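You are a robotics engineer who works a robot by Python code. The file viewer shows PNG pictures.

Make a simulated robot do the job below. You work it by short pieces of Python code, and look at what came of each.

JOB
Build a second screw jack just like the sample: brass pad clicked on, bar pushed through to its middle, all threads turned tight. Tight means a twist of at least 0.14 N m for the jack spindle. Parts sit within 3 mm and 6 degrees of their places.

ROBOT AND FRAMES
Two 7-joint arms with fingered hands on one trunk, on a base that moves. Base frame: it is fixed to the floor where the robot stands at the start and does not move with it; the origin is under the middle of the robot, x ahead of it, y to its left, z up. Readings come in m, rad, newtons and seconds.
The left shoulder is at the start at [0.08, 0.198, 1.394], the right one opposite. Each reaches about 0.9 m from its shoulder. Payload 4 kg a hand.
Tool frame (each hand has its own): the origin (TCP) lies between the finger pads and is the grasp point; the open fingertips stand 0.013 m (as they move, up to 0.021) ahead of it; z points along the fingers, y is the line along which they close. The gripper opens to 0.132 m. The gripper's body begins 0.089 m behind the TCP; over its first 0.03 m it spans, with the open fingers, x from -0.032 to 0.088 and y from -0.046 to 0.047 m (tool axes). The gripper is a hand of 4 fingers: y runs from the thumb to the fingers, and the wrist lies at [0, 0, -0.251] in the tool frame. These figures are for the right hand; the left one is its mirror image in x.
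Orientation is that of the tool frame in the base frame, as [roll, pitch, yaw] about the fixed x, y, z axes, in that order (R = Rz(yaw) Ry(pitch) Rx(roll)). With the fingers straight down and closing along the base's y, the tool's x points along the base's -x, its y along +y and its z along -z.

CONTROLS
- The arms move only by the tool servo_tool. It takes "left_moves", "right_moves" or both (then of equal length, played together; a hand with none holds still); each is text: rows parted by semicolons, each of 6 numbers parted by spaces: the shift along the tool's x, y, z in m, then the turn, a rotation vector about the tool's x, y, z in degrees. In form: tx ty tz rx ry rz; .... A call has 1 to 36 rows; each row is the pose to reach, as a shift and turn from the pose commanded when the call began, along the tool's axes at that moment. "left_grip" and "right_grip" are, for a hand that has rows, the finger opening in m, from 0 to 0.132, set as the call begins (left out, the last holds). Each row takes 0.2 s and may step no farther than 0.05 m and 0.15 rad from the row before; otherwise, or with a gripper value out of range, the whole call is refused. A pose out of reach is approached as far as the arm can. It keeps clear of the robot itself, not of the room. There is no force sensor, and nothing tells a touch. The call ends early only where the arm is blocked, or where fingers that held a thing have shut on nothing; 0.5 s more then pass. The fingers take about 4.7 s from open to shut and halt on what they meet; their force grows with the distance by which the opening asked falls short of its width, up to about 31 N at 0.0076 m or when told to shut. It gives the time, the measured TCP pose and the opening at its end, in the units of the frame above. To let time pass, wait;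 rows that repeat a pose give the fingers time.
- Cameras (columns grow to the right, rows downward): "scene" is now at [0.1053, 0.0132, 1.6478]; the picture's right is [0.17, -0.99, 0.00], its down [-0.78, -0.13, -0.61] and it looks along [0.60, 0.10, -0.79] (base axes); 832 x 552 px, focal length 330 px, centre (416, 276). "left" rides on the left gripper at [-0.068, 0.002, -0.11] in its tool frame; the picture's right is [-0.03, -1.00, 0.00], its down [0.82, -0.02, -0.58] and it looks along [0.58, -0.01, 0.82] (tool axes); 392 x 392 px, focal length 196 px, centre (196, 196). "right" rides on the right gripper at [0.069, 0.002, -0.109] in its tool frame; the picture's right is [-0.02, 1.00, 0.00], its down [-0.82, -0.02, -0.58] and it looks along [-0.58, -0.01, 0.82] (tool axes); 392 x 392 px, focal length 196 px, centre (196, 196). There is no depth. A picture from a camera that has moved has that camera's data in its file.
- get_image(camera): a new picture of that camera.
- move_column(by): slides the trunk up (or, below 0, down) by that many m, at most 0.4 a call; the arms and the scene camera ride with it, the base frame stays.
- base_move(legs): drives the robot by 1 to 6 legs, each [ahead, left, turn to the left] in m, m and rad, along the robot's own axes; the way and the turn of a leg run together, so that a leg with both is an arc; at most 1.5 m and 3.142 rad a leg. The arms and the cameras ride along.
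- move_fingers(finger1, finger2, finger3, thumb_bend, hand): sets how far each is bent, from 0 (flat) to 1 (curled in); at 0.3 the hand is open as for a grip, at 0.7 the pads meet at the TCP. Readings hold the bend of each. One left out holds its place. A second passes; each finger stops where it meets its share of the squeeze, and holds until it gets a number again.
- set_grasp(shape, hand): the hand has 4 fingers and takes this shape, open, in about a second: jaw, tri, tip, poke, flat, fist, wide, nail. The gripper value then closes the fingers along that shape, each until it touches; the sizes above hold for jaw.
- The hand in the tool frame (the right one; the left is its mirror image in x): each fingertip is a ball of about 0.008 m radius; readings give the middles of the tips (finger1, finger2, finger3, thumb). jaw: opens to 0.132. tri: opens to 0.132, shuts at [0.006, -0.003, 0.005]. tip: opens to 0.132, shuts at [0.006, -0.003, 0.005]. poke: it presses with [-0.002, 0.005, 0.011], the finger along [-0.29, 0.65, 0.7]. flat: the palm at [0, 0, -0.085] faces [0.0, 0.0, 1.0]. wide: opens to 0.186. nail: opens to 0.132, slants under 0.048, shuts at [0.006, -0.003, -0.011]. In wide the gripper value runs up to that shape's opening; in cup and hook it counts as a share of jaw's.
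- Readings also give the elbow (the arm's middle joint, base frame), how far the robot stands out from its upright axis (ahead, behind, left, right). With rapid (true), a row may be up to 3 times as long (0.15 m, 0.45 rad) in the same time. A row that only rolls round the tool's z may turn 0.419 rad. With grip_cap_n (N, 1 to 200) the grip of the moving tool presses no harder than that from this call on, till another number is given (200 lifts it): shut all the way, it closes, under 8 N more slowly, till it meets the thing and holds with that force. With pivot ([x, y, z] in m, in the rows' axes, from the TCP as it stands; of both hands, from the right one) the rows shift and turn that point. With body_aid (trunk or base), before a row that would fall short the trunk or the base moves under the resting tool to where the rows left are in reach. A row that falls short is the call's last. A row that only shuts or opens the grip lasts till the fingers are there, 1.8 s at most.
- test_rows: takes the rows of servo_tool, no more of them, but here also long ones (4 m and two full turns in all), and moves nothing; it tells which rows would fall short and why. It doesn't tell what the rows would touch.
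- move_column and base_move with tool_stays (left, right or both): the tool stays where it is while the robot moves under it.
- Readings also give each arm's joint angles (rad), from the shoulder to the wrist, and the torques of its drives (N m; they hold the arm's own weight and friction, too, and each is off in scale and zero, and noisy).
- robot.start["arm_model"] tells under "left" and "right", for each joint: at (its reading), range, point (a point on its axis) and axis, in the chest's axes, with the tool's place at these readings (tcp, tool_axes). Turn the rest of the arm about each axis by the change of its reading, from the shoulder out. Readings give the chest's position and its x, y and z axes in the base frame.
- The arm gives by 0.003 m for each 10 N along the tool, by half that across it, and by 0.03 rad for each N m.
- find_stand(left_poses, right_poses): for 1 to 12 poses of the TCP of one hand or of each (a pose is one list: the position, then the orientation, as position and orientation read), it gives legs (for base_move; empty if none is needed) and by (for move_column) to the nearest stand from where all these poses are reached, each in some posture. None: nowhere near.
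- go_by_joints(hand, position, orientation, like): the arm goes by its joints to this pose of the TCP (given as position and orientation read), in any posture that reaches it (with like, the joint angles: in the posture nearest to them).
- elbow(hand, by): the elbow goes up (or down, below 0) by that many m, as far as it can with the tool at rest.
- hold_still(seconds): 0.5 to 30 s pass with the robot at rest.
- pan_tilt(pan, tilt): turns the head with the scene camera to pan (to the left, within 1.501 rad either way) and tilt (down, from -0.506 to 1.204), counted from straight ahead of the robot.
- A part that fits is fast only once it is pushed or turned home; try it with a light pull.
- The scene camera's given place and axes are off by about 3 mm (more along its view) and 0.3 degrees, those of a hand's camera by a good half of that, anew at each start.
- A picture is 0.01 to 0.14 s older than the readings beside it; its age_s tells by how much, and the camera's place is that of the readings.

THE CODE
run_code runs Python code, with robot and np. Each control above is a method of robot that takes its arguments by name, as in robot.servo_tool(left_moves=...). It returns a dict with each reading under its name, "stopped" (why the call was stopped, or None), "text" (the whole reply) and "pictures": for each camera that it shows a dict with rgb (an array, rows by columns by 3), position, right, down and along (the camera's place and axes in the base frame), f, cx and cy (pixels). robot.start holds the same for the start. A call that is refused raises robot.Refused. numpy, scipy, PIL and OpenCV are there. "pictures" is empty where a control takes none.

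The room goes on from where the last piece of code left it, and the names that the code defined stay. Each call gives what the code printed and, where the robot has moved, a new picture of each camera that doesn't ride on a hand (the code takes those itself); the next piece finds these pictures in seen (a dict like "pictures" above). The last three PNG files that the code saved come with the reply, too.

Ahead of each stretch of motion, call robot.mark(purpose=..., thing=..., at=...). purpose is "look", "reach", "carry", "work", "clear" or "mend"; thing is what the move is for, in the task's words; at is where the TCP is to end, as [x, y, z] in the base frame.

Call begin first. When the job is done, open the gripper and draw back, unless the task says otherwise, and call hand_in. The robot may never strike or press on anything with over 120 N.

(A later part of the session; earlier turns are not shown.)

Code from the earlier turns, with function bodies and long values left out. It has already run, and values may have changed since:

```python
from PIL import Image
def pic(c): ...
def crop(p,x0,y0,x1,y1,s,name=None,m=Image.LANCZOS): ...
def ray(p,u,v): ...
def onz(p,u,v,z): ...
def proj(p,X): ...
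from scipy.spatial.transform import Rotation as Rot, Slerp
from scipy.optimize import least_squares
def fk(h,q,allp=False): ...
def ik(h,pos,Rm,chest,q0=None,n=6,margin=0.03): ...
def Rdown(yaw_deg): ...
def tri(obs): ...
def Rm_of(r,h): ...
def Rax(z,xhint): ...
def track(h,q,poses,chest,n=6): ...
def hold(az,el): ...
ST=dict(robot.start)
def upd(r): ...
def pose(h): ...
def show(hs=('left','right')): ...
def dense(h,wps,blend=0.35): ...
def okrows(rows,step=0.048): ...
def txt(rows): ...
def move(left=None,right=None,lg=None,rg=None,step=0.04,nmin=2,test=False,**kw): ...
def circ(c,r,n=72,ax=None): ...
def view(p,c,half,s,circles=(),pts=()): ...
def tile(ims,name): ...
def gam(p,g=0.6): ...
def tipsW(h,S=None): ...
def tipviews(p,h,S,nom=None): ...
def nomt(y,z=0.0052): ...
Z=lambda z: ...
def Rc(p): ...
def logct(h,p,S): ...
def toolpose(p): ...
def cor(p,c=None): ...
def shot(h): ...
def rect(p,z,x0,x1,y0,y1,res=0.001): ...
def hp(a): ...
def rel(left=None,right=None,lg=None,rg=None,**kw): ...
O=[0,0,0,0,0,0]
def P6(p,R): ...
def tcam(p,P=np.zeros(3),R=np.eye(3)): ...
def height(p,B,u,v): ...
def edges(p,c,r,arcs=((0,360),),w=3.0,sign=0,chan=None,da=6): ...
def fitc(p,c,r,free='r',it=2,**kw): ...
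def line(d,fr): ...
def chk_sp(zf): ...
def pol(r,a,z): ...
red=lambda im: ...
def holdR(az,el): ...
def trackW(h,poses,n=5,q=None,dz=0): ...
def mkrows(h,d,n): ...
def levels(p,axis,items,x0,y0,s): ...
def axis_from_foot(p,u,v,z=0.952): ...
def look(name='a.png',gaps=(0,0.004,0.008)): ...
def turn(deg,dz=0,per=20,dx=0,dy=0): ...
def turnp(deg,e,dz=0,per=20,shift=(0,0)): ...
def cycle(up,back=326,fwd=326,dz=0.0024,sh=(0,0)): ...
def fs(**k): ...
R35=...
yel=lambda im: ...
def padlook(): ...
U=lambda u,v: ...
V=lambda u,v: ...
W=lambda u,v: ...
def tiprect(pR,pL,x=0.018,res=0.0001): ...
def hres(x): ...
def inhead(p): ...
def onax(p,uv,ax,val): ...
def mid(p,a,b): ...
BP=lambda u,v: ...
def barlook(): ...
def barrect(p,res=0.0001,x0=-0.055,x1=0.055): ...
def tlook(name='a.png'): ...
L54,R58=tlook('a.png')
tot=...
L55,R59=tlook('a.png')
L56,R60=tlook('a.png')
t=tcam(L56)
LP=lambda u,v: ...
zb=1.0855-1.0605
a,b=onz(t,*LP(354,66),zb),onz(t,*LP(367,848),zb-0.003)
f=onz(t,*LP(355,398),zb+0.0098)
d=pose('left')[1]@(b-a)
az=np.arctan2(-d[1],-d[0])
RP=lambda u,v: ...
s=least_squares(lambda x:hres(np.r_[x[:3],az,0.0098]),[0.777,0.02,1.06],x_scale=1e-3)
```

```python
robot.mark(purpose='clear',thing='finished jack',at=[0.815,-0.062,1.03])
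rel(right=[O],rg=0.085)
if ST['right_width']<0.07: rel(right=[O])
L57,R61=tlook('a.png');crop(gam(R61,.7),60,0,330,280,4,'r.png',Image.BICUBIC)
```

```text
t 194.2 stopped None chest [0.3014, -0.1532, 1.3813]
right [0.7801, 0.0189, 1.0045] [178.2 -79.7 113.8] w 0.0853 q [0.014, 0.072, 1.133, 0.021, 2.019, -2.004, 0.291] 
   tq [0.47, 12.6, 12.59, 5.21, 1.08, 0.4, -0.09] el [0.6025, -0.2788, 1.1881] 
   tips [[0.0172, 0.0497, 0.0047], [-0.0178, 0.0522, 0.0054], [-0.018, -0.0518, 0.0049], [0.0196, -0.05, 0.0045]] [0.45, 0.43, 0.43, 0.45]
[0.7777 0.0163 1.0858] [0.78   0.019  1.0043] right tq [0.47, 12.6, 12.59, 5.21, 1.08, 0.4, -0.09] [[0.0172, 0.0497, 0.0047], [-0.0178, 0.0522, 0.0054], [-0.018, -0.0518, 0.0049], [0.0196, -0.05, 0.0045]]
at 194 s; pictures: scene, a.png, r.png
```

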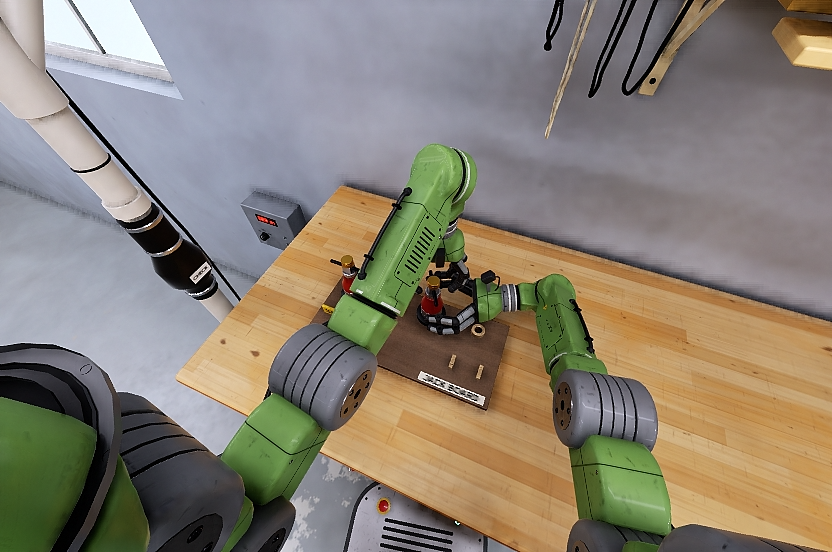

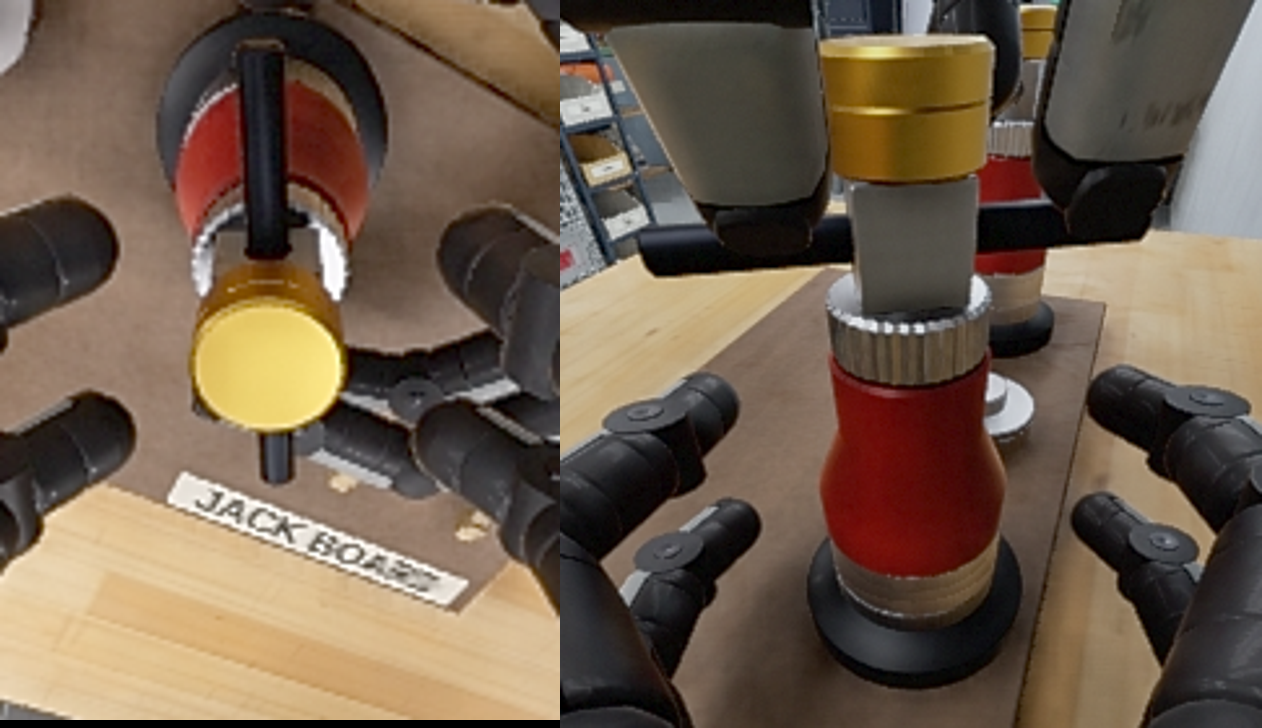

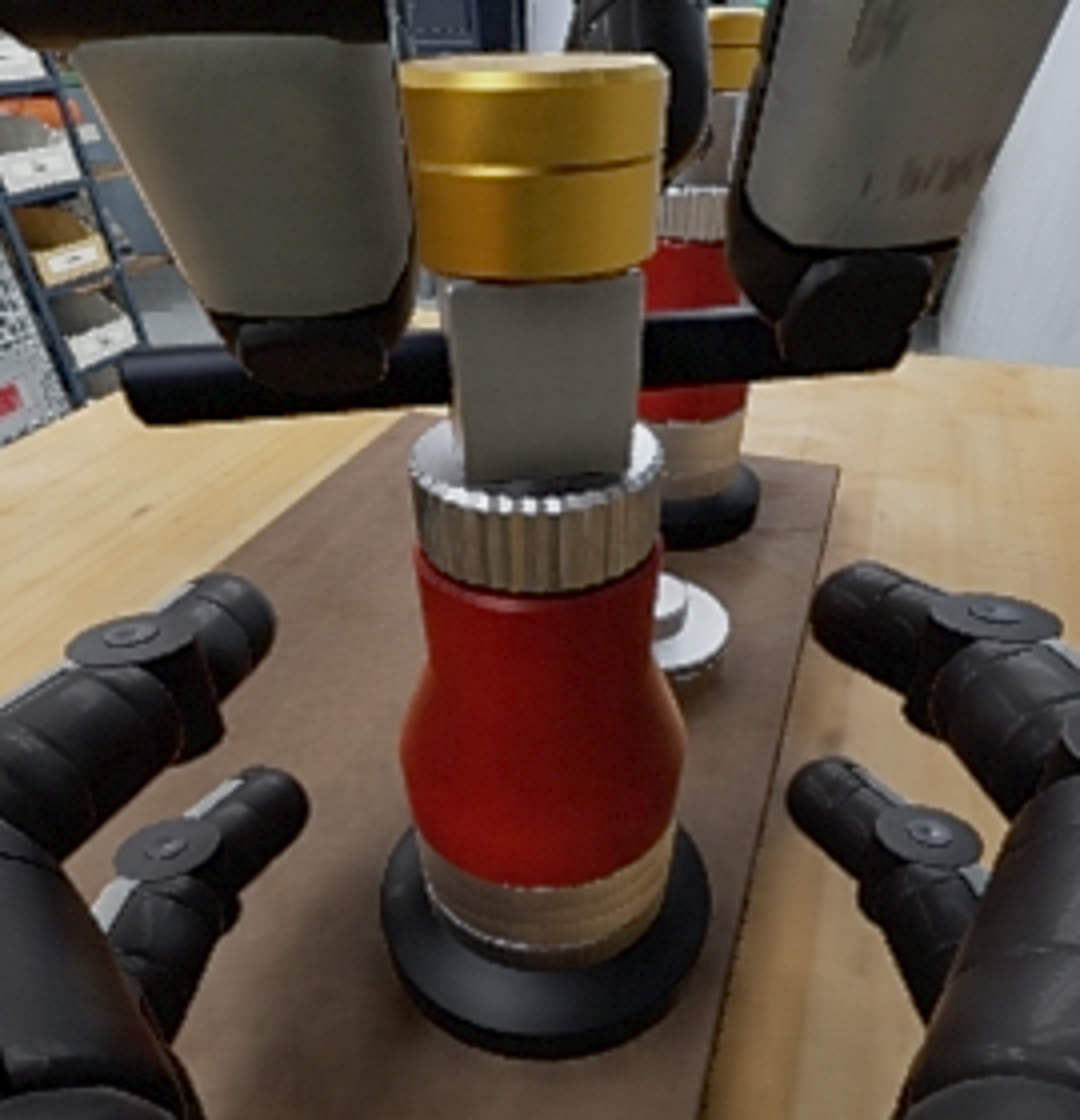

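```python
Pr,Rr=pose('right')
Rw=[(Pr-0.05*Rr[:,2],Rr),(np.array([0.80,-0.085,1.035]),holdR(102,12))]
Lw=[((0.785,0.022,1.112),Rdown(208)),((0.88,0.075,1.17),Rdown(208))]
tt=move(left=Lw,right=Rw,test=True,step=0.03)['text']
if tt.startswith('every'):
    robot.mark(purpose='clear',thing='finished jack',at=[0.80,-0.085,1.035])
    move(left=Lw,right=Rw,step=0.03,lg=0.085)
    R62=shot('right');L58=shot('left');P5=shot('scene')
    crop(gam(R62,.8),130,0,270,260,4.5,'r.png',Image.BICUBIC);crop(gam(L58,.8),0,0,392,392,2.5,'l.png')
```

```text
7 rows: every row is in reach
left fingertips at the last pose, as now bent (base frame): [[0.88, 0.112, 1.163], [0.848, 0.095, 1.163], [0.879, 0.037, 1.163], [0.912, 0.055, 1.163]]
right fingertips at the last pose, as now bent (base frame): [[0.847, -0.067, 1.051], [0.85, -0.074, 1.016], [0.749, -0.096, 1.016], [0.749, -0.088, 1.052]]
7 rows
t 196.0 stopped None chest [0.3021, -0.1527, 1.3839]
left [0.8797, 0.0735, 1.1674] [ 179.8   -0.2 -151.9] w 0.0833 q [-0.234, 0.675, 1.127, 0.194, 2.018, 2.67, -2.234] 
   tq [-0.55, 18.17, 11.44, 5.49, 0.06, -0.21, -0.08] el [0.5849, 0.0644, 1.3278] 
   tips [[-0.0185, 0.0503, 0.0049], [0.0174, 0.0499, 0.0047], [0.0179, -0.0505, 0.0056], [-0.0192, -0.05, 0.0065]] [0.45, 0.44, 0.44, 0.45]
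right [0.8002, -0.0863, 1.0353] [179.9 -78.  102.2] w 0.0853 q [0.272, -0.236, 1.272, 0.396, 2.096, -2.183, 0.579] 
   tq [0.8, 9.44, 12.92, 5.67, 1.16, 0.56, -0.07] el [0.5499, -0.3274, 1.1695] 
   tips [[0.0172, 0.0497, 0.0047], [-0.0175, 0.0508, 0.0058], [-0.0177, -0.0512, 0.0047], [0.0196, -0.05, 0.0045]] [0.44, 0.44, 0.44, 0.44]
at 196 s; pictures: scene, r.png, l.png
```

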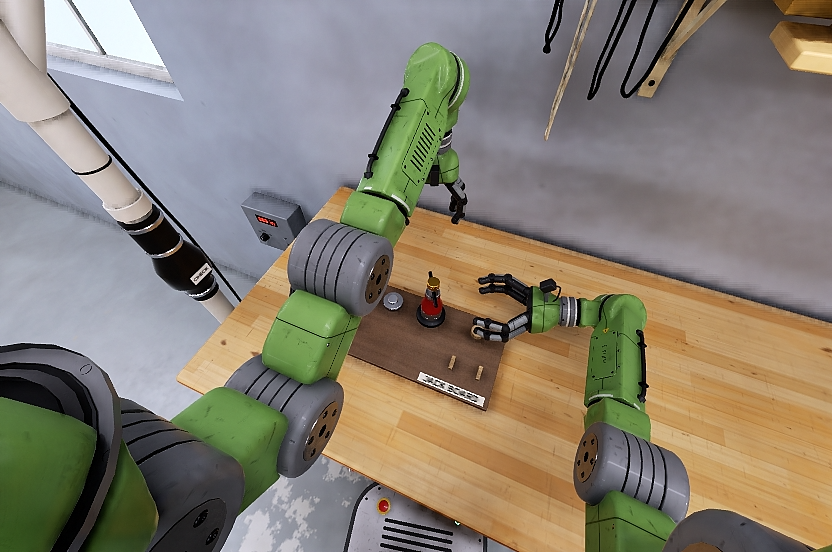

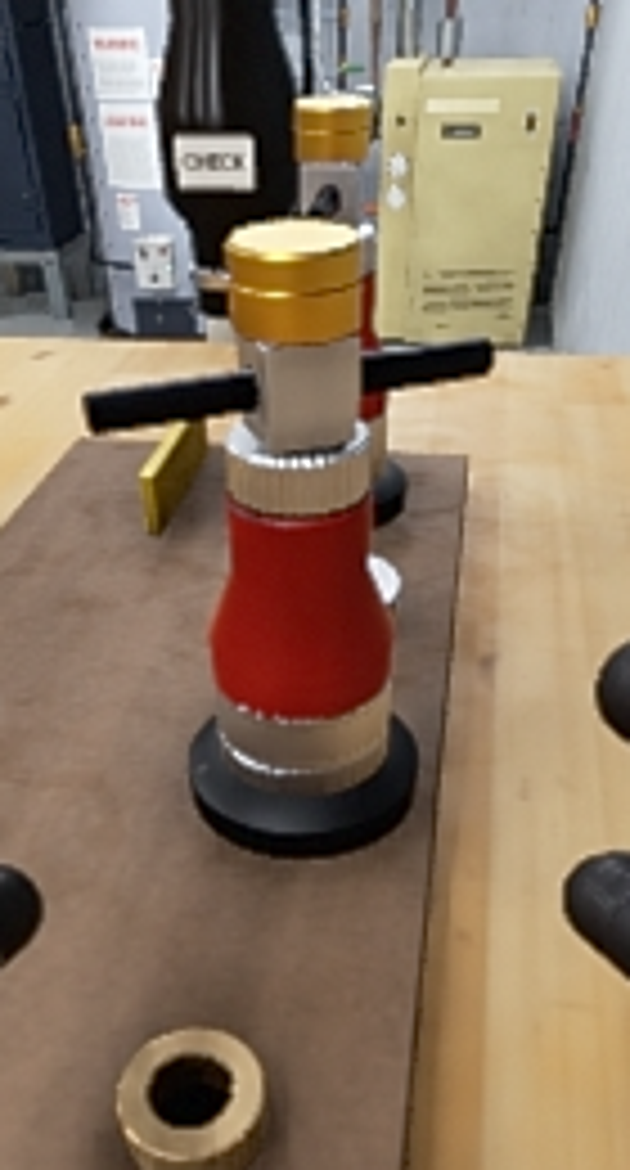

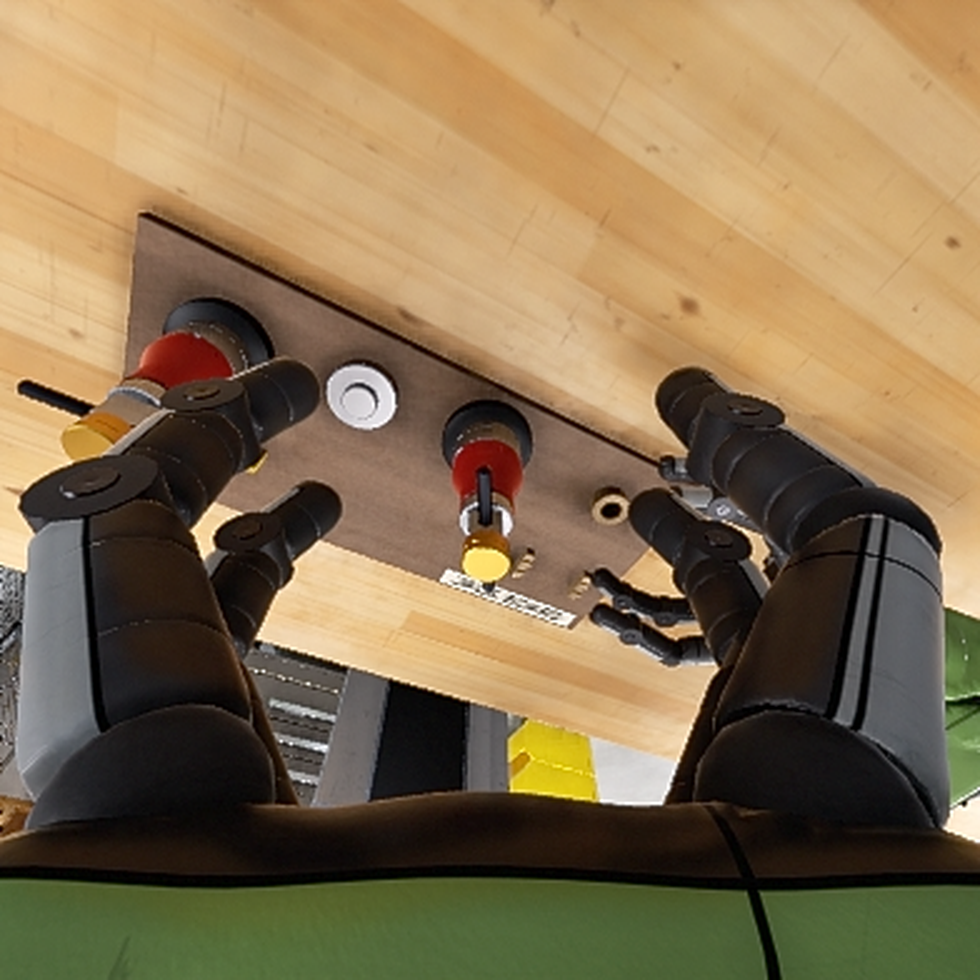

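```python
A=axis_from_foot(R62,130+304/4.5,858/4.5);print('new',A)
levels(R62,A,[('ring bottom',304,797,.0235),('ring top',303,718,.0235),('body top',300,518,.016),('collar top',299,460,.015),('pad top',294,240,0)],130,0,4.5)
print('sample pad top',height(R62,np.array([0.7544,0.2095,0]),130+333/4.5,102/4.5))
c=height(R62,A,130+294/4.5,240/4.5);zb=c[2]-0.0255
e1=tri([(R62,130+84/4.5,413/4.5),(L58,488/2.5,589/2.5)]);e2=tri([(R62,130+491/4.5,356/4.5),(L58,484/2.5,469/2.5)]);pc=tri([(R62,130+294/4.5,240/4.5),(L58,486/2.5,564/2.5)])
print(e1,e2,pc);d=e2[0]-e1[0];print('bar length',np.linalg.norm(d),'off middle',((e1[0]+e2[0])/2-pc[0])[:2]@d[:2]/np.linalg.norm(d))
```

```text
new [0.778  0.0208 0.952 ]
   ring bottom 0.9657
   ring top 0.9918
   body top 1.0386
   collar top 1.0502
   pad top 1.0844
sample pad top [0.753  0.2092 1.0842]
(array([ 0.7417, -0.0048,  1.0619]), [array([-0.93, -0.85]), array([ 0.18, -0.61])]) (array([0.8174, 0.0404, 1.0608]), [array([-0.45, -0.33]), array([ 0.22, -0.35])]) (array([0.7795, 0.0177, 1.0855]), [array([-0.6 , -0.63]), array([ 0.17, -0.46])])
bar length 0.08820229152717901 off middle 9.64582078208687e-05
at 196 s; pictures: none, as the robot has not moved
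```

Request:
hand_in()

```text
Handed in.
```

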